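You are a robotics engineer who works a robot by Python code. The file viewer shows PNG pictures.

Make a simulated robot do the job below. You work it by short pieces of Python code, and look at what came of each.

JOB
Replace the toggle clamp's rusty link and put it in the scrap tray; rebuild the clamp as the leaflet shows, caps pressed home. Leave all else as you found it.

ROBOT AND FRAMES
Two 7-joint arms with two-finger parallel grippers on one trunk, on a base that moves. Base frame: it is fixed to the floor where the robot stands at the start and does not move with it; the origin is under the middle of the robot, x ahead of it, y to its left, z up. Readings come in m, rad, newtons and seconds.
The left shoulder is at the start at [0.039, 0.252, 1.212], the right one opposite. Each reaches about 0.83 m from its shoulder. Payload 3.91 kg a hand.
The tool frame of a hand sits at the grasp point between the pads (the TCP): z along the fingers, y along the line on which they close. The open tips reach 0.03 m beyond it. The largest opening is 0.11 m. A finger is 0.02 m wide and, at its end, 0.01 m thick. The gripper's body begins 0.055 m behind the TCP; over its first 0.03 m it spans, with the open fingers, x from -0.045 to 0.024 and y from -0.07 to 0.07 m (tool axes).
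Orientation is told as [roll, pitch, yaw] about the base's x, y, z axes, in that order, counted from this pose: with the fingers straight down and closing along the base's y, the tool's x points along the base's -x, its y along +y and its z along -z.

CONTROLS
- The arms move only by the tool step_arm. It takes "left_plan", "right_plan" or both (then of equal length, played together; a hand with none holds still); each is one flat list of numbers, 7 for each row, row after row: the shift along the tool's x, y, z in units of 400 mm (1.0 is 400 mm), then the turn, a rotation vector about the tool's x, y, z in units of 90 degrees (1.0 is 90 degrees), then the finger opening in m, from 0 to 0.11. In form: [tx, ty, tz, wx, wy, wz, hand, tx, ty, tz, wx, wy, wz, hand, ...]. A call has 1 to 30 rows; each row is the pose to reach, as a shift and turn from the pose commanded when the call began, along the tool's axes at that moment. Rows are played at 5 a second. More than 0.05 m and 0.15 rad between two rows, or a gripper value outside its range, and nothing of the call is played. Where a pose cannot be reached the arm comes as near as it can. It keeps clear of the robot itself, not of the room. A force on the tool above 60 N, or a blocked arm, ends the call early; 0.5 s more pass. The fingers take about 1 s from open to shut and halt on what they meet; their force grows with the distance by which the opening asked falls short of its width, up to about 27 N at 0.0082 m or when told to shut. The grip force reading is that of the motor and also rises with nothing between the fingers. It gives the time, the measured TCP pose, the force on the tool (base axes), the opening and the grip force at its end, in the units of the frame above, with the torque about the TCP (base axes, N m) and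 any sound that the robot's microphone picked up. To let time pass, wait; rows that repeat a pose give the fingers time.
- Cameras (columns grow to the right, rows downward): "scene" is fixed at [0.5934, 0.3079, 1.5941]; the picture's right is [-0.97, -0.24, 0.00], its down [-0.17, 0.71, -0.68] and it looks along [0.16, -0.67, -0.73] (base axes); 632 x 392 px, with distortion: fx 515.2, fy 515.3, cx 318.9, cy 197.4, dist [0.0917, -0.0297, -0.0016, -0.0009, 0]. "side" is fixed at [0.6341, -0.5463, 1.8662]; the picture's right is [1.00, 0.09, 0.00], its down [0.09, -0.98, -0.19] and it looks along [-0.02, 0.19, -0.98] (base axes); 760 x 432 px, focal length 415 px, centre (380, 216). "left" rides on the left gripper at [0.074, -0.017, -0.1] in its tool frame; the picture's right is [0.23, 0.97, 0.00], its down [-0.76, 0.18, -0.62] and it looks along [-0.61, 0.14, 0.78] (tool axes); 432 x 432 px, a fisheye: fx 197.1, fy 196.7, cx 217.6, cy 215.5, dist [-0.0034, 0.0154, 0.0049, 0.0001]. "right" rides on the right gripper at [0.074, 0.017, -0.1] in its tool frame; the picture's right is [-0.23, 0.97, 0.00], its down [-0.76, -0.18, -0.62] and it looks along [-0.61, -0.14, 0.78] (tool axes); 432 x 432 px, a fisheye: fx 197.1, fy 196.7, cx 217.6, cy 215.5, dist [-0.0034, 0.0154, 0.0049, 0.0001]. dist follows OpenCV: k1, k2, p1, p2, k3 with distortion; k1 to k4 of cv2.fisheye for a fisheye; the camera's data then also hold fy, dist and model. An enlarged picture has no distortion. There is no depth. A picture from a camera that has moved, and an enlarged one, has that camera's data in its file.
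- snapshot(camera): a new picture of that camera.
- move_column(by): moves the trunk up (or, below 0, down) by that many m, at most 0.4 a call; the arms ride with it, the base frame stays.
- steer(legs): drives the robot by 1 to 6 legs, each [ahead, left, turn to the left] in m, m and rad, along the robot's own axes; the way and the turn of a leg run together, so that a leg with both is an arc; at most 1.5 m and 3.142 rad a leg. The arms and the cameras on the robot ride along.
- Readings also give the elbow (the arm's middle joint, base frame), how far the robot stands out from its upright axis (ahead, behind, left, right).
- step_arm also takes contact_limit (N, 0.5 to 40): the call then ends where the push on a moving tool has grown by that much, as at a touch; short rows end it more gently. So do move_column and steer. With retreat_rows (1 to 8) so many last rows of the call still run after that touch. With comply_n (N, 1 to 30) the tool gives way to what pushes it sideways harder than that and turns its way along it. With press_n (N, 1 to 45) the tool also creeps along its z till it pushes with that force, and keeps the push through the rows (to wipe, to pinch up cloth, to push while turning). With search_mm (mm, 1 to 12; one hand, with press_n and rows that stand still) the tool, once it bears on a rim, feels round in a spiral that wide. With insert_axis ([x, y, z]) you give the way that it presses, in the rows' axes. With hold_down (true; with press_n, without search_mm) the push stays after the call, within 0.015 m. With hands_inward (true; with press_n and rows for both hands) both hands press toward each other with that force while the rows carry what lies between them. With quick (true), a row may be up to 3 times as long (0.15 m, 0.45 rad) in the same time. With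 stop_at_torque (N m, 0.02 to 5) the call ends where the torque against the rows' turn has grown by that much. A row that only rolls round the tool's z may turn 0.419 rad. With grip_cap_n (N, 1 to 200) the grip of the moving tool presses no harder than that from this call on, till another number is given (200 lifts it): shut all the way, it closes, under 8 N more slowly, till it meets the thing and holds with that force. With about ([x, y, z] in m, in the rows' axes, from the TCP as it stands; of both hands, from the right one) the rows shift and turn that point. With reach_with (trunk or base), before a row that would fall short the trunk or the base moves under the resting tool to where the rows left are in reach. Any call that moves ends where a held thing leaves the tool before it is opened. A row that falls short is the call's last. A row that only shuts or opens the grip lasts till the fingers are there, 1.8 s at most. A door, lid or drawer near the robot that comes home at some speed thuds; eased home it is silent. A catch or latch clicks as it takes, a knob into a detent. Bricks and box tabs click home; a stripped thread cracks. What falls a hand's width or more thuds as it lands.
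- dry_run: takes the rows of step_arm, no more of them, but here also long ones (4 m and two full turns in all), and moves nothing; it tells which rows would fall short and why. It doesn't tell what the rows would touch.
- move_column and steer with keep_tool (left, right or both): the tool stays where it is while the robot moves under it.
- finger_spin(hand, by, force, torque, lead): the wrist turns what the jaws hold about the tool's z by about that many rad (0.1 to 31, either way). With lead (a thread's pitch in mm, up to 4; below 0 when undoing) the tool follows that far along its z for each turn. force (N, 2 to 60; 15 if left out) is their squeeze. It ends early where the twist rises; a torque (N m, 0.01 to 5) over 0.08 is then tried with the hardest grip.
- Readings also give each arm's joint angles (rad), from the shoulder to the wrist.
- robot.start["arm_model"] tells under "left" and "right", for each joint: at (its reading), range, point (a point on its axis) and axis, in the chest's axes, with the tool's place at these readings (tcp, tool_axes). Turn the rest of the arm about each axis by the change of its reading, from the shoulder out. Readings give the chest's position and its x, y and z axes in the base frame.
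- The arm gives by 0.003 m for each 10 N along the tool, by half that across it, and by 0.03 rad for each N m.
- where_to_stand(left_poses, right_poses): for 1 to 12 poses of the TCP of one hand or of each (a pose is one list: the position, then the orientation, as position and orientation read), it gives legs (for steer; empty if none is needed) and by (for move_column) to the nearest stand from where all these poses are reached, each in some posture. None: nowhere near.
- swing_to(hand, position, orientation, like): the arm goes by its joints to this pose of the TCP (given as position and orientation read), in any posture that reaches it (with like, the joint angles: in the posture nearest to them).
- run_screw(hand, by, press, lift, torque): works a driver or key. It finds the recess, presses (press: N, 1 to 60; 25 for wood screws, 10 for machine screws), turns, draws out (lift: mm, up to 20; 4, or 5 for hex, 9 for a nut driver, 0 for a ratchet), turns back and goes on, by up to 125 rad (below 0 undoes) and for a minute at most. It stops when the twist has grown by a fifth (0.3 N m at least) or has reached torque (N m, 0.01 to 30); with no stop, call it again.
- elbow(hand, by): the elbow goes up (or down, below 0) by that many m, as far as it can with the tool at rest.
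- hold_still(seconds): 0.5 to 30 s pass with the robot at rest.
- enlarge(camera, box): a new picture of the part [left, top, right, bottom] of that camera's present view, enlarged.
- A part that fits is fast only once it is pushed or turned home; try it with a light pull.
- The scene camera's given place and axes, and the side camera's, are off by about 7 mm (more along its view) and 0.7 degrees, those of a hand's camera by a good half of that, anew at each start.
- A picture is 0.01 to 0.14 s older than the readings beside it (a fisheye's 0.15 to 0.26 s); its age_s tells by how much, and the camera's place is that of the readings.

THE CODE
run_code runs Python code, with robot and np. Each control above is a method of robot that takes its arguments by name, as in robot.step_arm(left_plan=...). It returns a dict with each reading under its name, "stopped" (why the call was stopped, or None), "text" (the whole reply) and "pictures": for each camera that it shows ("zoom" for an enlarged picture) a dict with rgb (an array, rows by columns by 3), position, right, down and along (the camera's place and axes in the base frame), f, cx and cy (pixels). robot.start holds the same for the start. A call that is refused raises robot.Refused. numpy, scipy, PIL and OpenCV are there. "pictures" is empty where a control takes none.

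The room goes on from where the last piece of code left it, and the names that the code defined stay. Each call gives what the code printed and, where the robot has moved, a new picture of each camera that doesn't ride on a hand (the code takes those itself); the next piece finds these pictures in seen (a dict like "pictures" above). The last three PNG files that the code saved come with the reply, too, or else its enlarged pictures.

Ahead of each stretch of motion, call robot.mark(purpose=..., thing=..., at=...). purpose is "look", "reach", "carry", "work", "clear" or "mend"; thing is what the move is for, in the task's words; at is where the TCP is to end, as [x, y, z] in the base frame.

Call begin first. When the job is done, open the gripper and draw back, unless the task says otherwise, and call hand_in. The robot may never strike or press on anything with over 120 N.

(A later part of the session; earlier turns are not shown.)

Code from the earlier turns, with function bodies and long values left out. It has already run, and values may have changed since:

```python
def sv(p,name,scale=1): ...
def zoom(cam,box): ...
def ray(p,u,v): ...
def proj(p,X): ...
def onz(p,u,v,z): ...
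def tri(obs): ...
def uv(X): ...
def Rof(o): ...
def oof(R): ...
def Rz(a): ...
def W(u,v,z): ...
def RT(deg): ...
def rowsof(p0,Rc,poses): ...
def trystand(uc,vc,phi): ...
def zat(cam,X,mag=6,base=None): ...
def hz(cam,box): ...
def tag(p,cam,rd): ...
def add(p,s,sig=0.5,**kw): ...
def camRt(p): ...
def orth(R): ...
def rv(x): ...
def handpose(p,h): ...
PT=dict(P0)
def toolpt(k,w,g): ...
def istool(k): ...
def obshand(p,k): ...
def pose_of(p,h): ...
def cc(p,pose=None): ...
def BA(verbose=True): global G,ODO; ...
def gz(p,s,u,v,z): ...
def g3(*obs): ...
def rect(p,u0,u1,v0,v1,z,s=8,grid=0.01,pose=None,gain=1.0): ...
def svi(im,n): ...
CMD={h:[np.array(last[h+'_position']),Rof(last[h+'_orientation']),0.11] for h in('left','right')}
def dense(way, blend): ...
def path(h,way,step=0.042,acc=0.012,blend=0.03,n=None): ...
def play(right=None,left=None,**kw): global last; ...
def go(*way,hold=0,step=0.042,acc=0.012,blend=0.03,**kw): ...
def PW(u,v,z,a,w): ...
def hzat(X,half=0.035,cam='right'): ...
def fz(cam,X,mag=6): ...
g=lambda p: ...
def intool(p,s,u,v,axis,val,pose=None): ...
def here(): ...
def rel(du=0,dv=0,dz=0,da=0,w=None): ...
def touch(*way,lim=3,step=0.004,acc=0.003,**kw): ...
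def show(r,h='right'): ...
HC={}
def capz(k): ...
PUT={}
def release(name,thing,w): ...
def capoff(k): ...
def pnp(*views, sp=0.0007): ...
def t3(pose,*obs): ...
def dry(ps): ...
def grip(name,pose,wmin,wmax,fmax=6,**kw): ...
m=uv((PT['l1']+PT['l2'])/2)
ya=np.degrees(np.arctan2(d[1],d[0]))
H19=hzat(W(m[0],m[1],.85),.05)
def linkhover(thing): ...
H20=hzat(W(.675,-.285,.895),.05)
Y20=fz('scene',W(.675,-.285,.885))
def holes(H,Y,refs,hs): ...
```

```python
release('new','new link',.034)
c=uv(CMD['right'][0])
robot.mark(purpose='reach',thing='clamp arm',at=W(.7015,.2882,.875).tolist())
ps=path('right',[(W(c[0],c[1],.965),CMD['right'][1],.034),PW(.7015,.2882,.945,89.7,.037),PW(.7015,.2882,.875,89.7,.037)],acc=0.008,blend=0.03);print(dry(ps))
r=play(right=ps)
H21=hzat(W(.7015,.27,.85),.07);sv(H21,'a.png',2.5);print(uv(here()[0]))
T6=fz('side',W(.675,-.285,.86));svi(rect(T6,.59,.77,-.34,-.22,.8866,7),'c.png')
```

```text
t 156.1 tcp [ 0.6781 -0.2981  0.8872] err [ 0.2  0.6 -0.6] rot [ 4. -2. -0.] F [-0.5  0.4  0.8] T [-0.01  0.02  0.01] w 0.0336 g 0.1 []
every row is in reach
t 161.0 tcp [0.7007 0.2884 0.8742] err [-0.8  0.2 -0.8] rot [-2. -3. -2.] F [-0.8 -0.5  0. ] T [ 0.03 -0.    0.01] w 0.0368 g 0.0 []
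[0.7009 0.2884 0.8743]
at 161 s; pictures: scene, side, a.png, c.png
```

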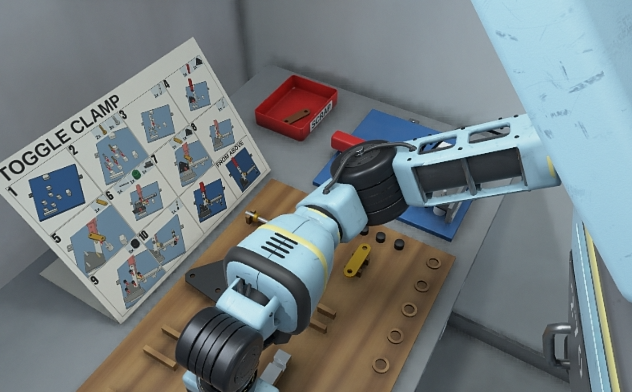

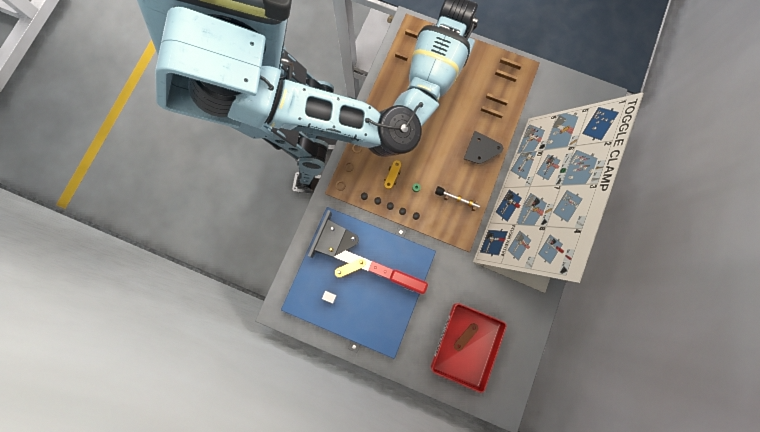

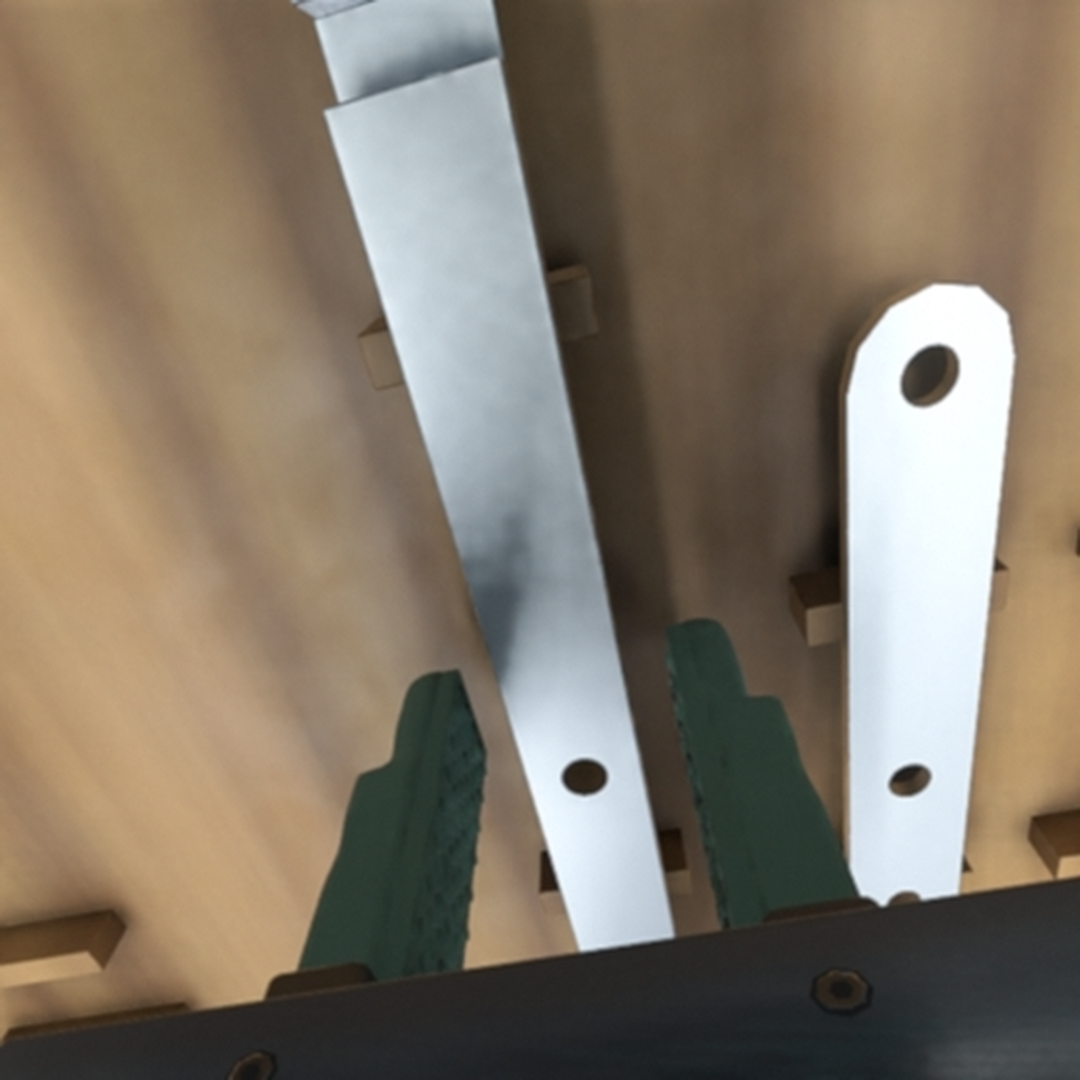

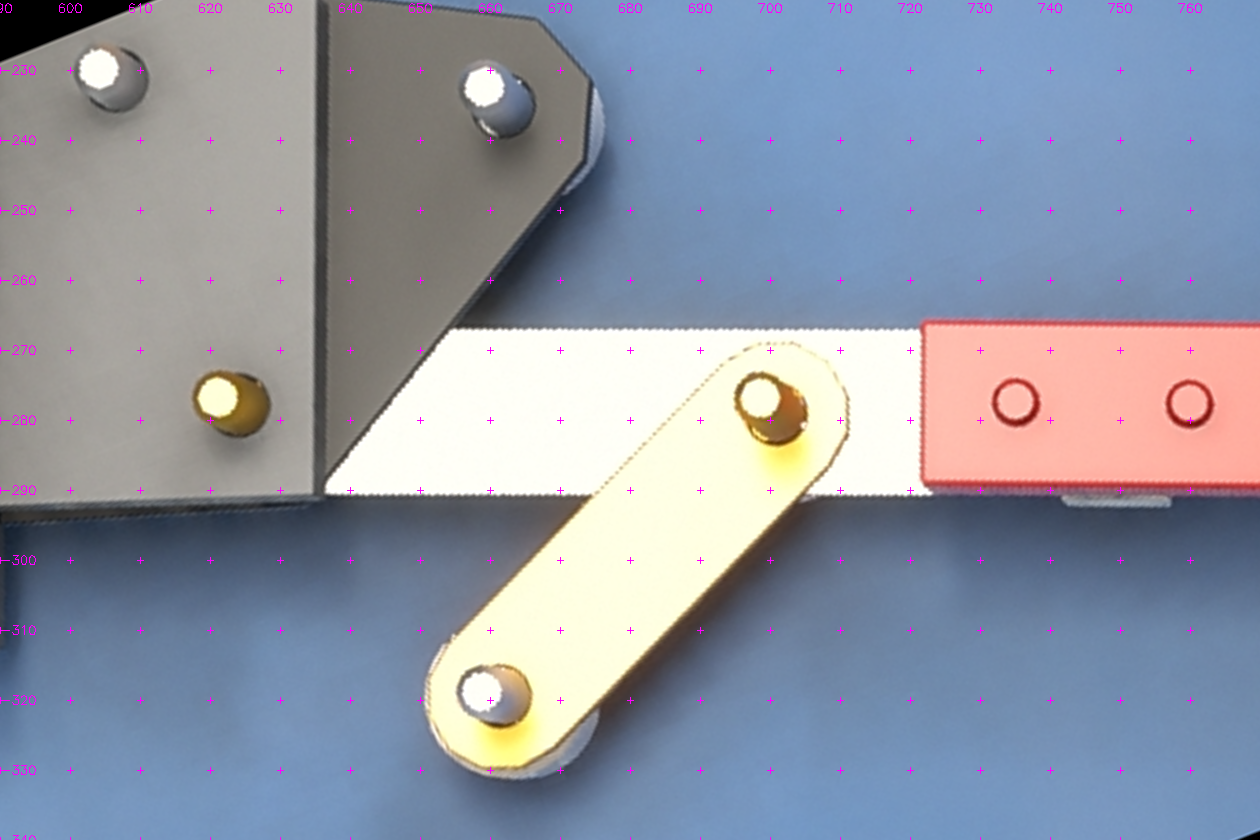

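```python
PT['tE']=W(.6588,-.3187,.8866)
r=play(right=[rel(w=0)]);assert .02<r['right_width']<.0235
c=uv(CMD['right'][0])
robot.mark(purpose='carry',thing='clamp arm',at=W(.6587,-.333,.8945).tolist())
ps=path('right',[PW(c[0],c[1],.945,89.7,0),PW(.659,-.3333,.965,89.8,0),PW(.659,-.3333,.926,89.8,0)],acc=0.007,blend=0.03)
play(right=ps+[ps[-1]]*2)
H22=hzat(W(.658,-.335,.895),.07);sv(H22,'a.png',2.5);Y22=fz('scene',W(.66,-.285,.89));sv(Y22,'b.png',2)
```

```text
t 161.8 tcp [0.7021 0.2893 0.8747] err [ 0.6  1.1 -0.3] rot [-2. -3. -2.] F [ 0.5  0.5 -0.4] T [-0.02  0.01 -0.02] w 0.0217 g 26.5 []
t 167.3 tcp [ 0.6585 -0.3336  0.9248] err [-0.5 -0.3 -1.2] rot [-2. -3. -4.] F [ 0.5 -1.  -4.9] T [ 0.01 -0.04 -0.01] w 0.0217 g 27.1 []
at 167 s; pictures: scene, side, a.png, b.png
```

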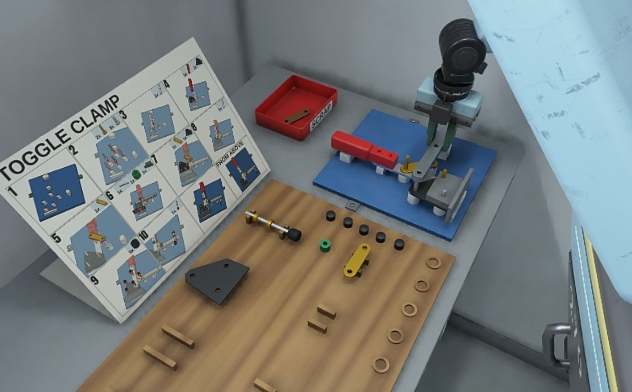

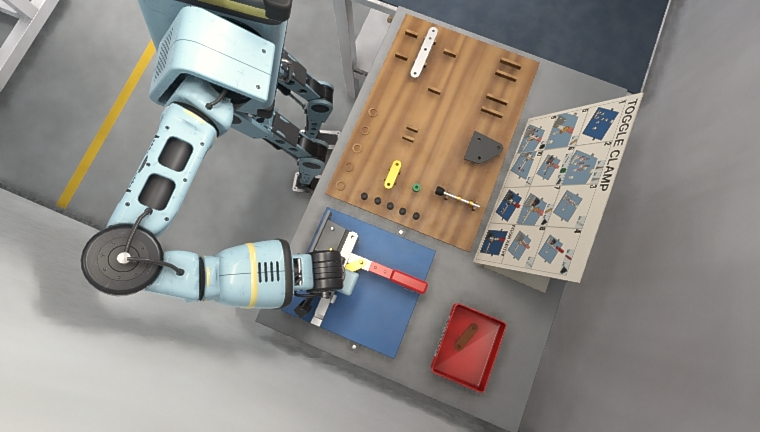

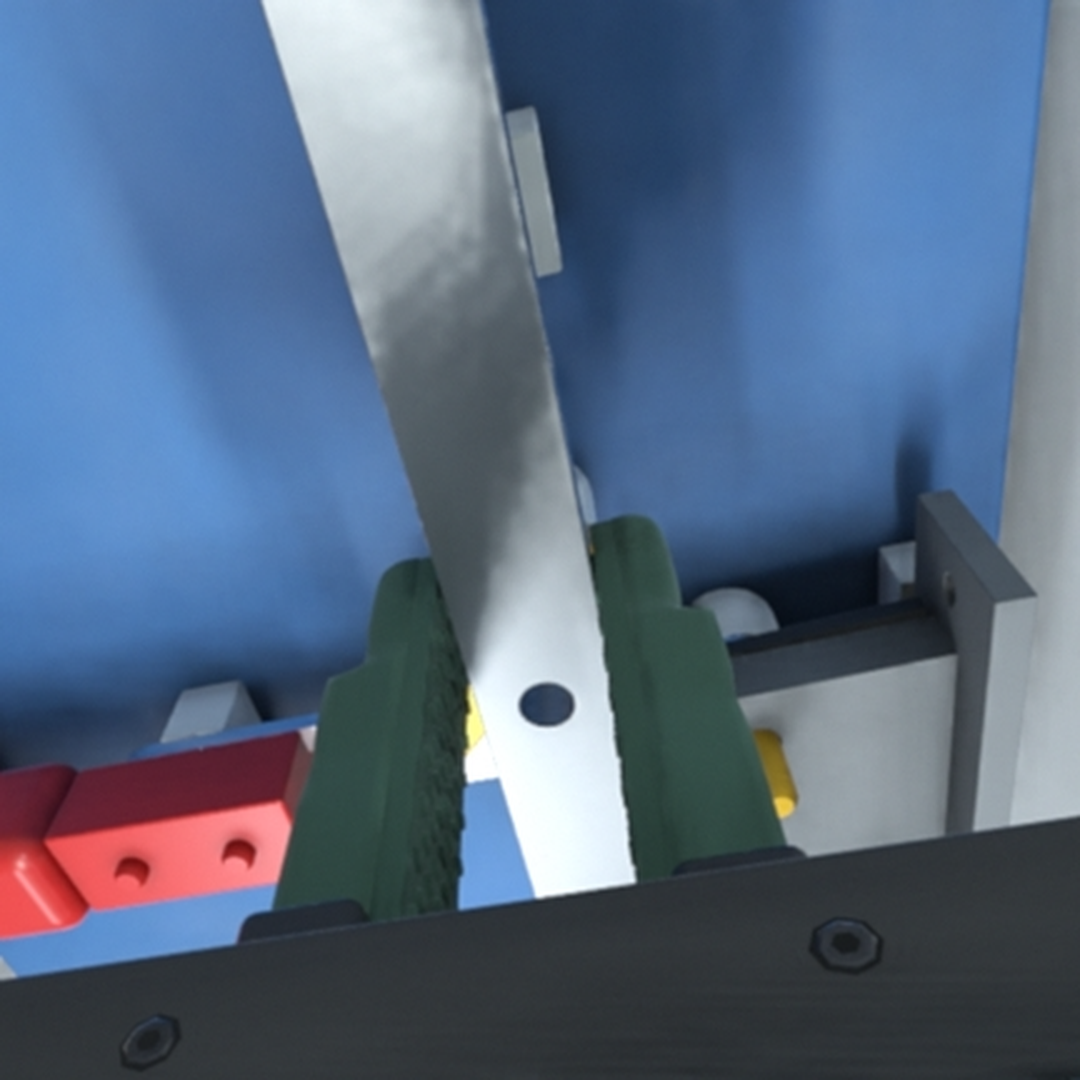

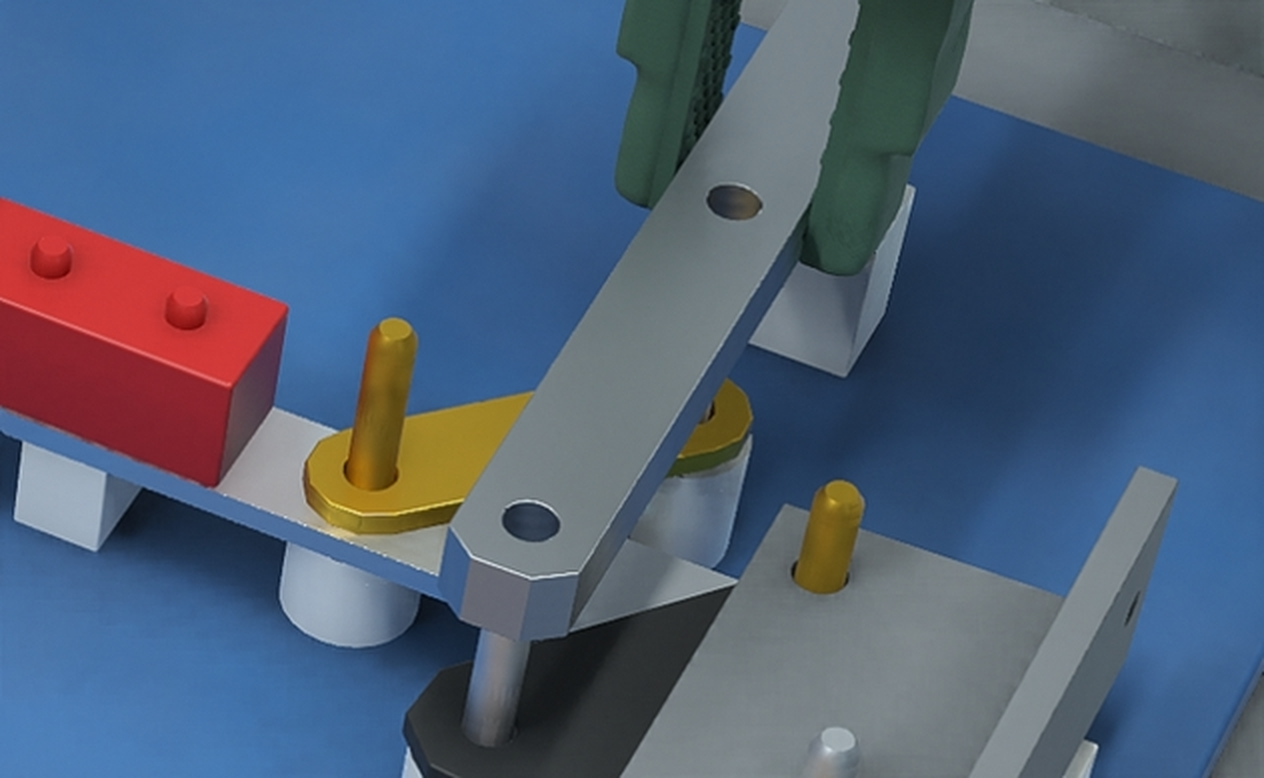

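```python
ps_,nd=holes(H22,Y22,dict(f4=(996,602),f2=(1035,597),w1=(533,106),tC=(783,806)),[('tE',(546,704),(734,202))])
XE=t3(ps_,(H22,2.5,546,704),(Y22,2,734,202))[0]
for z in XE[2]+np.array([-.001,-.0005,0,.0005,.001]):
    X=onz(cc(Y22),531/2,521/2,z);print(uv(X),round(np.linalg.norm(X-XE)*1000,1),(uv(PT['tB']-X)*1000).round(1))
```

```text
pnp [ 0.6582 -0.3326  0.9236] vs cmd [-0.8  0.7 -2.4] [-2.7 -3.9 -1.4] res [ 0.7  0.   1.4 -1.4 -0.2 11.6 -3.7 -1.3]
tE [ 0.6586 -0.3196  0.9047] [0.15 0.15] need [  0.2   0.9 -18.1] tool [-13.1  -0.2  18.9]
[ 0.6594 -0.2338  0.9037] 85.8 [ -0.3   1.4 -17.2]
[ 0.6592 -0.2333  0.9042] 86.3 [ -0.2   0.8 -17.7]
[ 0.6591 -0.2328  0.9047] 86.8 [ -0.    0.3 -18.2]
[ 0.659  -0.2323  0.9052] 87.3 [  0.1  -0.2 -18.7]
[ 0.6588 -0.2317  0.9057] 87.8 [  0.2  -0.7 -19.2]
at 167 s; pictures: none, as the robot has not moved
```

```python
touch(rel(0,.7,-2),rel(0,.7,-31.4),lim=6,step=0.004,acc=0.002)
sv(hzat(W(.658,-.335,.87),.07),'a.png',1.6);Y23=fz('scene',W(.66,-.31,.875),5);sv(Y23,'b.png',1.6);print(uv(here()[0]))
```

```text
t 169.5 tcp [ 0.6594 -0.3324  0.8942] err [ 0.4  0.2 -0.4] rot [-4. -3. -4.] F [ 0.8  0.2 -5.3] T [-0.   -0.02 -0.01] w 0.0217 g 27.4 []
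[ 0.6598 -0.3328  0.8947]
at 170 s; pictures: scene, side, a.png, b.png
```

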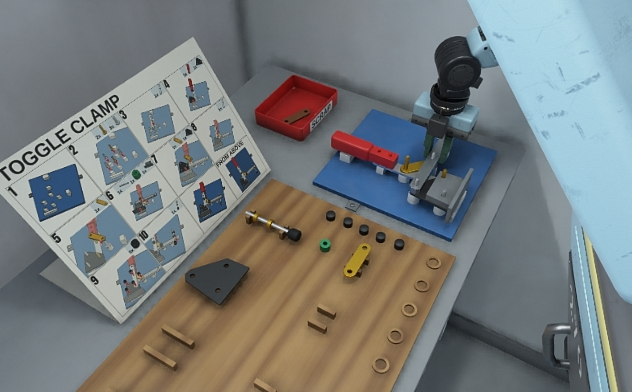

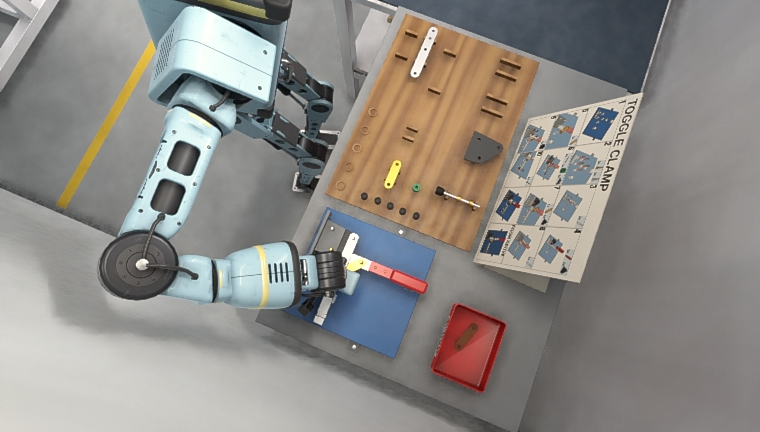

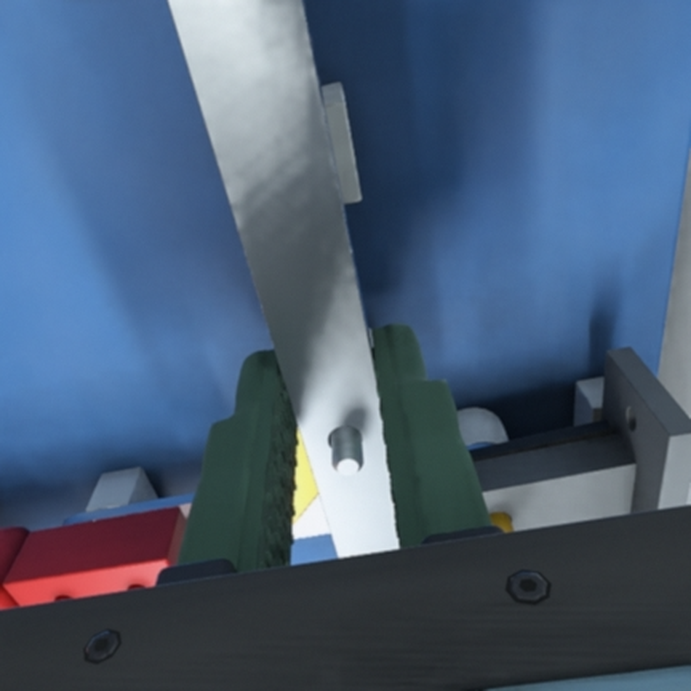

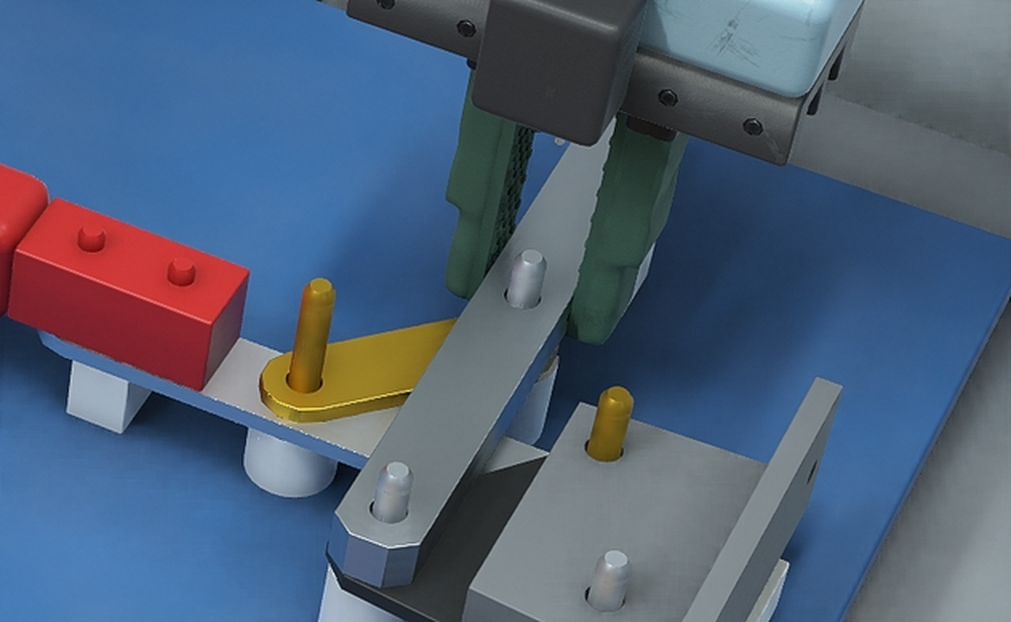

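```python
r=play(right=[rel(-.3,0,-1.6)]);assert r['right_force'][2]<8
release('arm_in','clamp arm',.036)
c=uv(CMD['right'][0]);s=uv(PUT['spacer'][1][0]);print(s)
robot.mark(purpose='reach',thing='green spacer',at=W(s[0],s[1],.859).tolist())
ps=path('right',[PW(c[0],c[1],.965,89.8,.036),PW(s[0],s[1],.94,0,.033),PW(s[0],s[1],.859,0,.033)],acc=0.008,blend=0.03)
r=play(right=ps+[(ps[-1][0],ps[-1][1],0)]);assert .018<r['right_width']<.021
print(uv(here()[0]));e=uv(PT['tD'])
robot.mark(purpose='carry',thing='green spacer',at=W(e[0],e[1],.895).tolist())
go(PW(s[0],s[1],.94,0,0),PW(e[0],e[1],.968,0,0),PW(e[0],e[1],.932,0,0),acc=0.008,blend=0.03,hold=2)
H24=hzat(W(.69,-.277,.90),.05);sv(H24,'a.png',2.5);Y24=fz('scene',W(.685,-.28,.875));sv(Y24,'b.png',1.6)
```

```text
t 170.0 tcp [ 0.6595 -0.3324  0.8941] err [0.8 0.2 1.1] rot [-4. -3. -4.] F [ 0.2 -0.8 -0.7] T [ 0.07  0.03 -0.09] w 0.0217 g 26.5 []
t 170.5 tcp [ 0.6592 -0.3323  0.8931] err [0.5 0.3 0.1] rot [-4. -1. -4.] F [ 0.2  0.2 -1. ] T [-0.01 -0.   -0.01] w 0.0358 g 0.0 []
[ 0.7562 -0.0446  0.8592]
t 175.4 tcp [ 0.7566 -0.0443  0.8589] err [ 0.4  0.3 -0.1] rot [-3. -4. -3.] F [-0.9  0.  -0.5] T [ 0.02 -0.02  0.01] w 0.0188 g 27.7 []
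[ 0.7565 -0.0442  0.8593]
t 178.7 tcp [ 0.6986 -0.2756  0.932 ] err [-0.4  1.6  0. ] rot [-3. -4. -3.] F [ 0.2 -0.3 -0.3] T [ 0.03 -0.01  0.03] w 0.0188 g 27.5 []
at 179 s; pictures: scene, side, a.png, b.png
```

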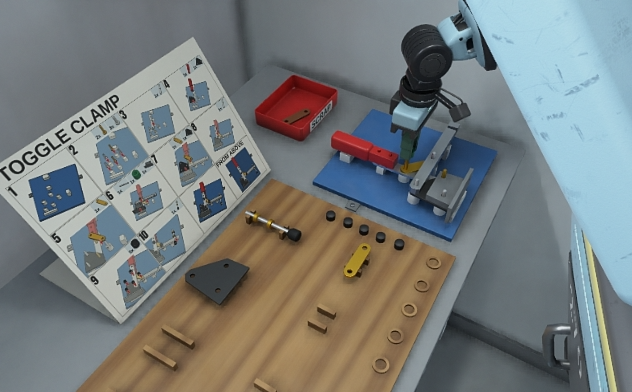

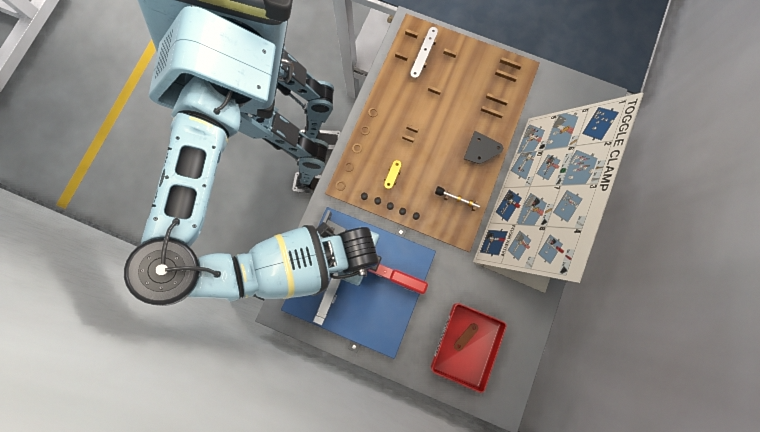

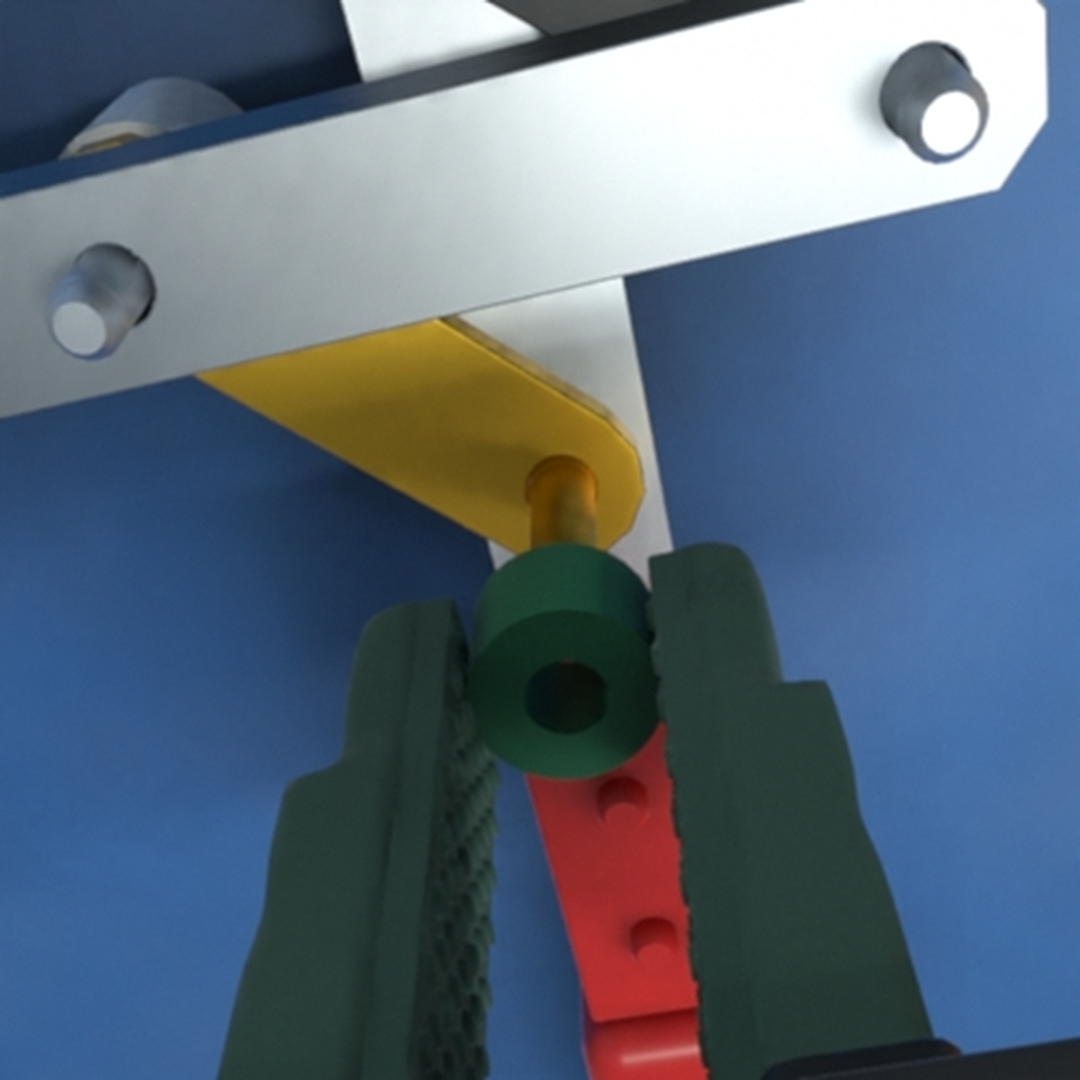

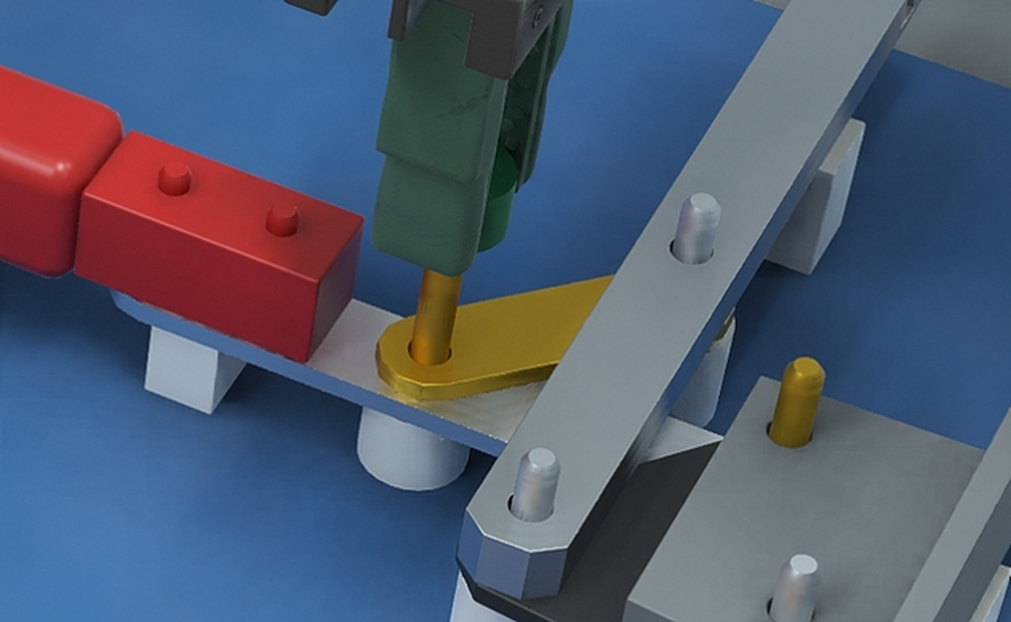

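```python
for k,(a,b) in dict(tE=(703,202),tB=(543,457),tC=(806,366),tA=(804,565)).items():
    X=onz(cc(Y24),a/1.6,b/1.6,PT[k][2]);print(k,uv(X),uv(PT[k]))
PT['tE']=W(.6590,-.3187,.8866)
ps_=pnp((H24,2.5,dict(tE=(78,328),tB=(951,123))))
t=intool(H24,2.5,566,697,2,.0218,ps_);X=ps_[0]+ps_[1]@(t/1000+[0,0,.014]);print(t,uv(X),(uv(PT['tD']-X)*1000).round(1))
print('before',intool(HC['spacer'],2.5,566,721,2,.0218))
print('link hole',uv(onz(cc(H24,ps_),562/2.5,489/2.5,.8595)))
```

```text
tE [ 0.6591 -0.3188  0.8866] [ 0.6588 -0.3187  0.8866]
tB [ 0.6593 -0.2323  0.8864] [ 0.6591 -0.2324  0.8864]
tC [ 0.6223 -0.2772  0.8917] [ 0.622  -0.277   0.8917]
tA [ 0.6042 -0.2298  0.8866] [ 0.6043 -0.2298  0.8866]
pnp [ 0.6996 -0.2771  0.9304] vs cmd [ 0.6  0.1 -1.6] [-4.2 -3.9 -2.2] res [ 0.8  1.  -1.1 -1.2]
[ 1.1 -0.3 21.8] [ 0.6986 -0.2776  0.8946] [ 0.4  0.4 -2.9]
before [ 0.6 -0.1 21.8]
link hole [ 0.6986 -0.2773  0.8595]
at 179 s; pictures: none, as the robot has not moved
```

```python
hit=touch(rel(.3,.2,-2),rel(.3,.2,-36.6),lim=5,step=0.0045,acc=0.002);z=here()[0][2];print(z)
sv(fz('scene',W(.685,-.28,.875)),'c.png',1.6)
assert z<.8968
release('spacer_in','green spacer',.033)
T7=fz('scene',W(.6854,-.0375,.845));svi(rect(T7,.66,.71,-.085,.01,.8447,8),'a.png')
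T8=fz('side',W(.6854,-.0375,.845));svi(np.hstack([rect(T7,.66,.71,-.085,.01,.8447,8),rect(T8,.66,.71,-.085,.01,.8447,8)]),'a.png')
T9=fz('side',W(.878,.112,.845));svi(rect(T9,.825,.94,.06,.165,.8447,8),'b.png')
```

```text
t 181.2 tcp [ 0.6995 -0.2766  0.8955] err [0.2 0.4 0.1] rot [-3. -4. -3.] F [ 0.6  0.9 -0.8] T [-0.01  0.01 -0.01] w 0.0188 g 27.2 []
0.8957394081981477
t 181.8 tcp [ 0.6995 -0.2766  0.8955] err [0.2 0.4 0.1] rot [-3. -4. -3.] F [-0.6 -0.4  0.6] T [-0.02  0.01  0.01] w 0.0329 g 0.0 []
at 182 s; pictures: scene, side, c.png, a.png, b.png
```

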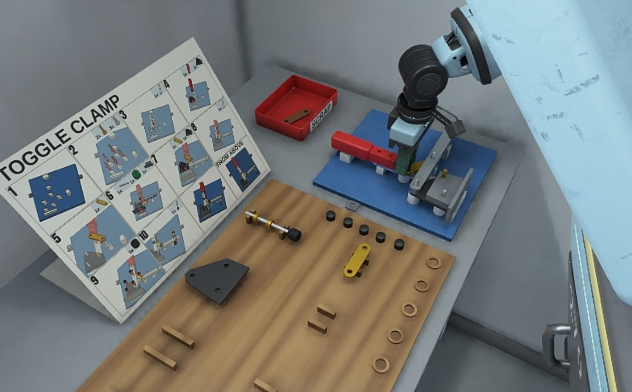

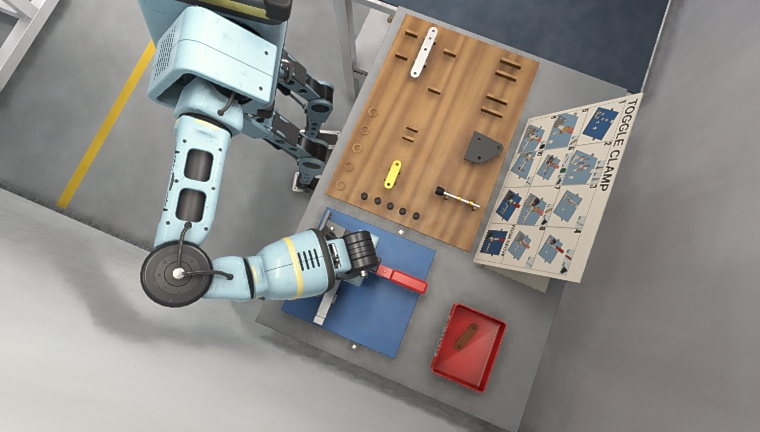

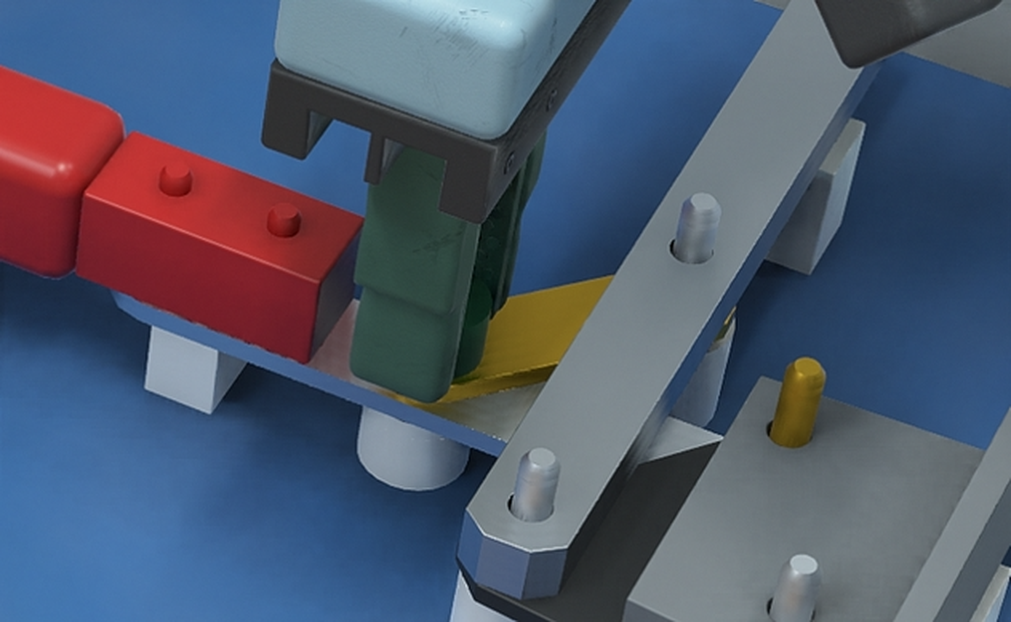

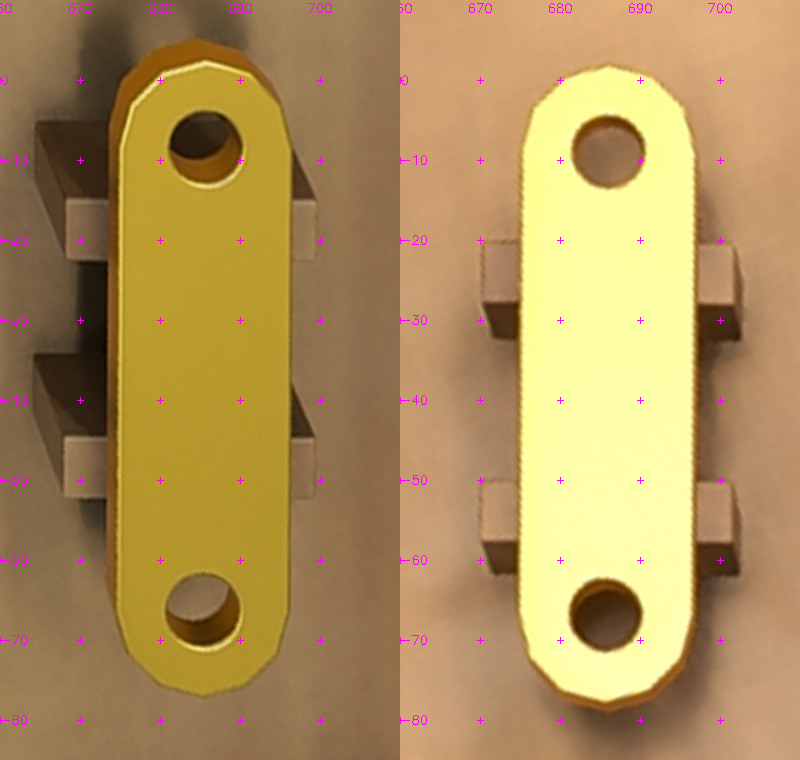

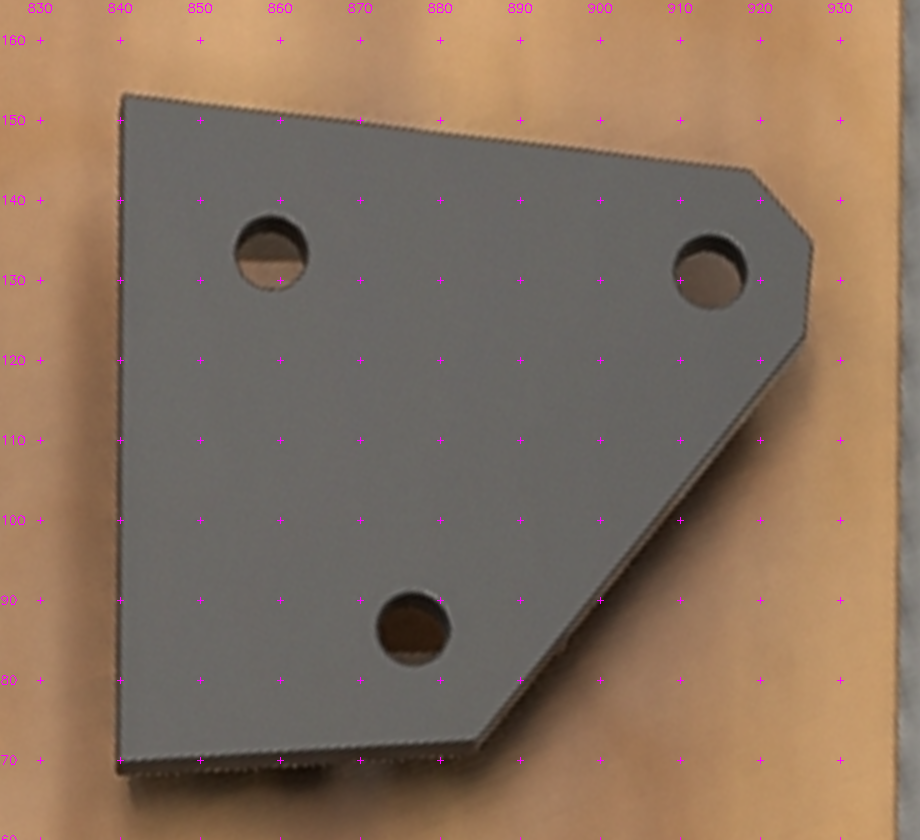

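```python
CMD['right'][1]=rv(W(-.0018,-.003,-.001))@CMD['right'][1]
c=uv(CMD['right'][0])
robot.mark(purpose='reach',thing='upper link',at=W(.6857,-.0377,.873).tolist())
ps=path('right',[PW(c[0],c[1],.962,0,.033),PW(.6857,-.0377,.945,89.7,.036),PW(.6857,-.0377,.8728,89.7,.036)],acc=0.008,blend=0.03)
play(right=ps)
def close(target,wmin,wmax,fmax=6):
    e=uv(target-here()[0])*1000;e=np.where(abs(e)>0.8,e*0.7,0);a=rel(*e)
    r=play(right=([a] if abs(e).max()>0 else [])+[(a[0],a[1],0)]);print('corr',e,'grip at',uv(here()[0]))
    assert wmin<r['right_width']<wmax and np.linalg.norm(r['right_force'])<fmax
close(W(.6857,-.0377,.873),.02,.0235)
robot.mark(purpose='carry',thing='upper link',at=W(.6788,-.298,.9068).tolist())
linkhover('upper link')
H25=hzat(W(.675,-.285,.895),.05);sv(H25,'a.png',2.5);Y25=fz('scene',W(.675,-.285,.885));sv(Y25,'b.png',2)
```

```text
t 186.1 tcp [ 0.6862 -0.0372  0.8721] err [ 0.5  0.5 -0.7] rot [ 1. -0.  2.] F [ 0.1 -0.3 -0.1] T [-0.01  0.02  0.01] w 0.0361 g 0.1 []
t 186.9 tcp [ 0.6861 -0.0371  0.8722] err [ 0.4  0.6 -0.6] rot [ 1. -0.  2.] F [ 0.3 -0.3  0.2] T [-0.01  0.03  0.03] w 0.0216 g 27.1 []
corr [0. 0. 0.] grip at [ 0.686  -0.0372  0.8734]
t 190.4 tcp [ 0.6784 -0.2972  0.9304] err [-0.6  0.8  1.4] rot [-1. -1.  4.] F [-0.1 -0.  -0.6] T [-0.01 -0.   -0.05] w 0.0216 g 26.8 []
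at 190 s; pictures: scene, side, a.png, b.png
```

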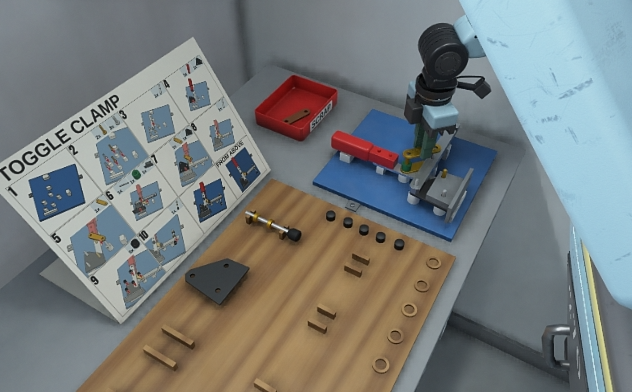

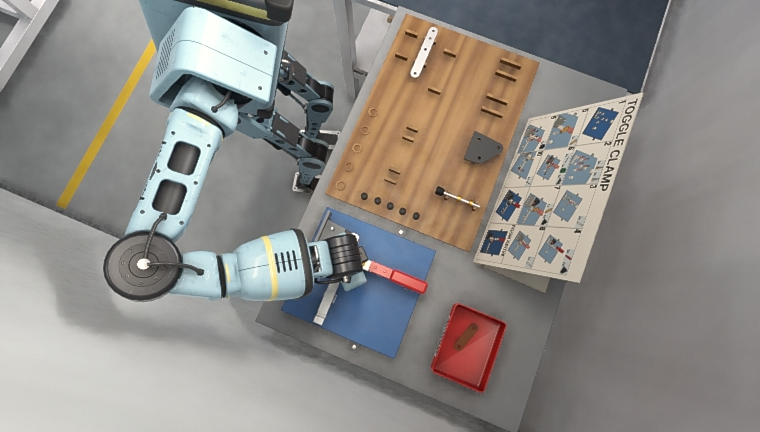

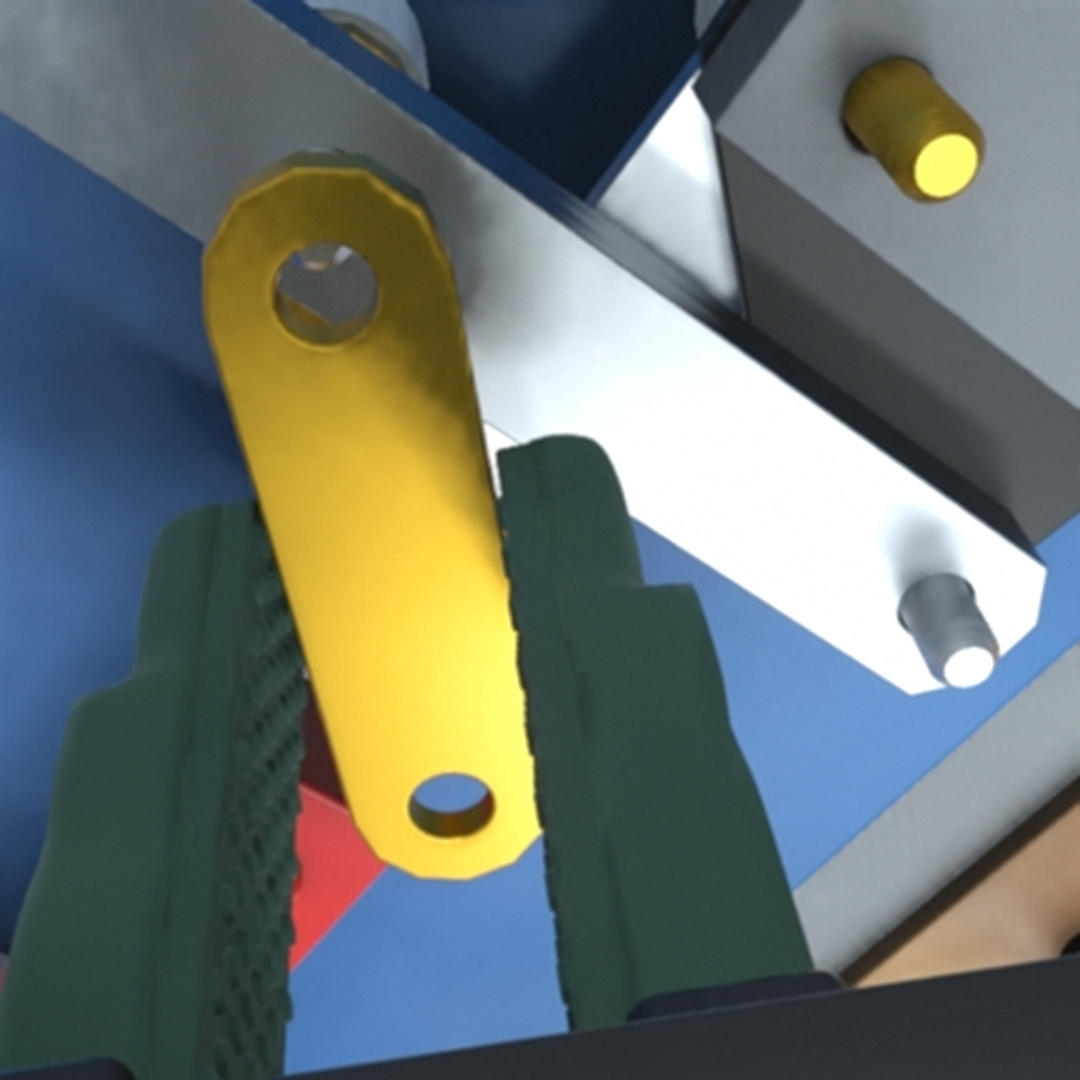

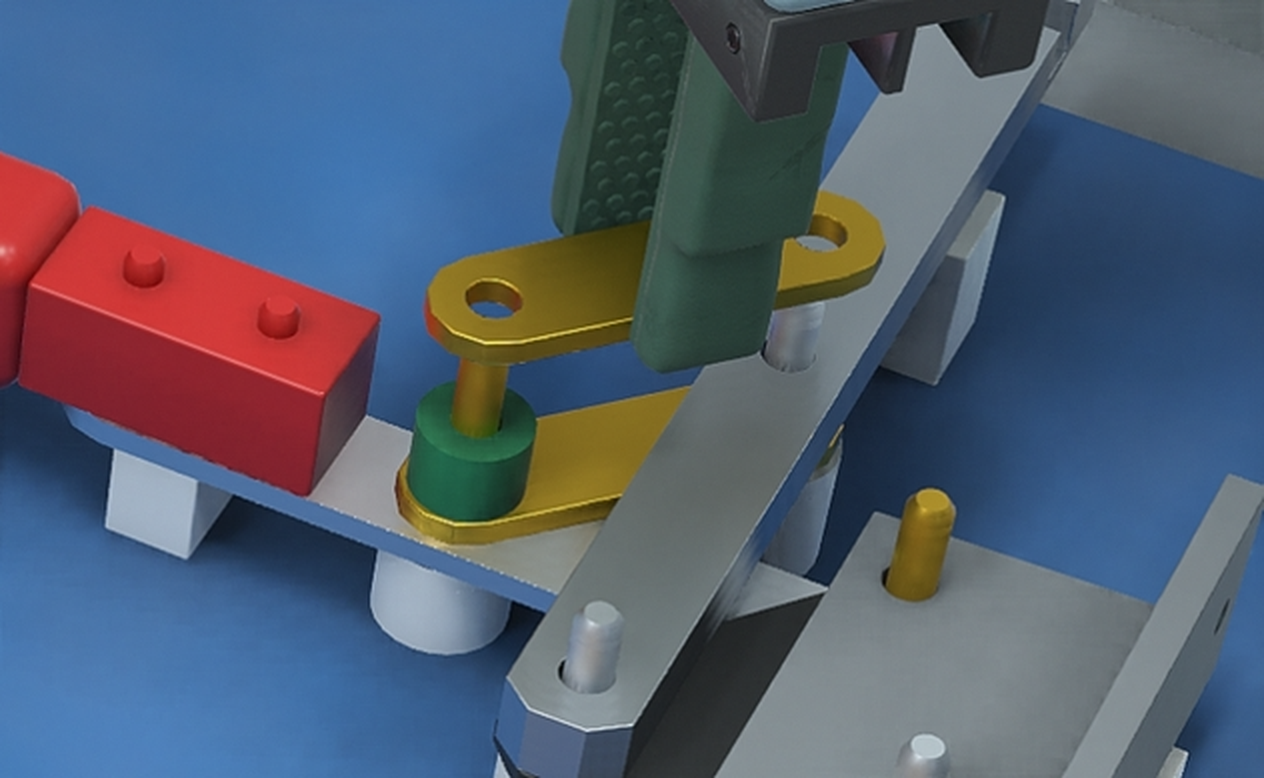

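```python
ps_,nd=holes(H25,Y25,dict(tC=(946,165),tB=(969,667)),[('tE',(326,294),(820,231)),('tD',(451,805),(494,298))])
d=nd.mean(0);print(d);assert abs(d[:2]).max()<2 and abs(nd[0,:2]-nd[1,:2]).max()<1.5
top=(PT['tD'][2]*1000-nd[1,2])
touch(rel(d[0],d[1],-2),rel(d[0],d[1],878.3-top),lim=5,step=0.0045,acc=0.002);print(uv(here()[0]))
sv(fz('scene',W(.675,-.285,.885)),'b.png',2)
```

```text
pnp [ 0.6785 -0.2965  0.9286] vs cmd [-0.5  1.5 -0.4] [-2.8 -0.7  3.7] res [ 0.4  1.4 -0.3 -2.6]
tE [ 0.6582 -0.3178  0.9017] [0.12 0.12] need [  0.8  -0.9 -15.1] tool [29.4  0.  27. ]
tD [ 0.6983 -0.2762  0.9013] [0.21 0.21] need [ 0.7 -1.  -9.6] tool [-28.4  -0.2  27.3]
[  0.75  -0.95 -12.35]
t 192.3 tcp [ 0.6787 -0.2994  0.9068] err [-1.1 -0.4  0.8] rot [1. 1. 4.] F [-1.8  1.8  0.6] T [ 0.06  0.01 -0.02] w 0.0216 g 26.8 []
[ 0.679  -0.2988  0.9071]
at 192 s; pictures: scene, side, b.png
```

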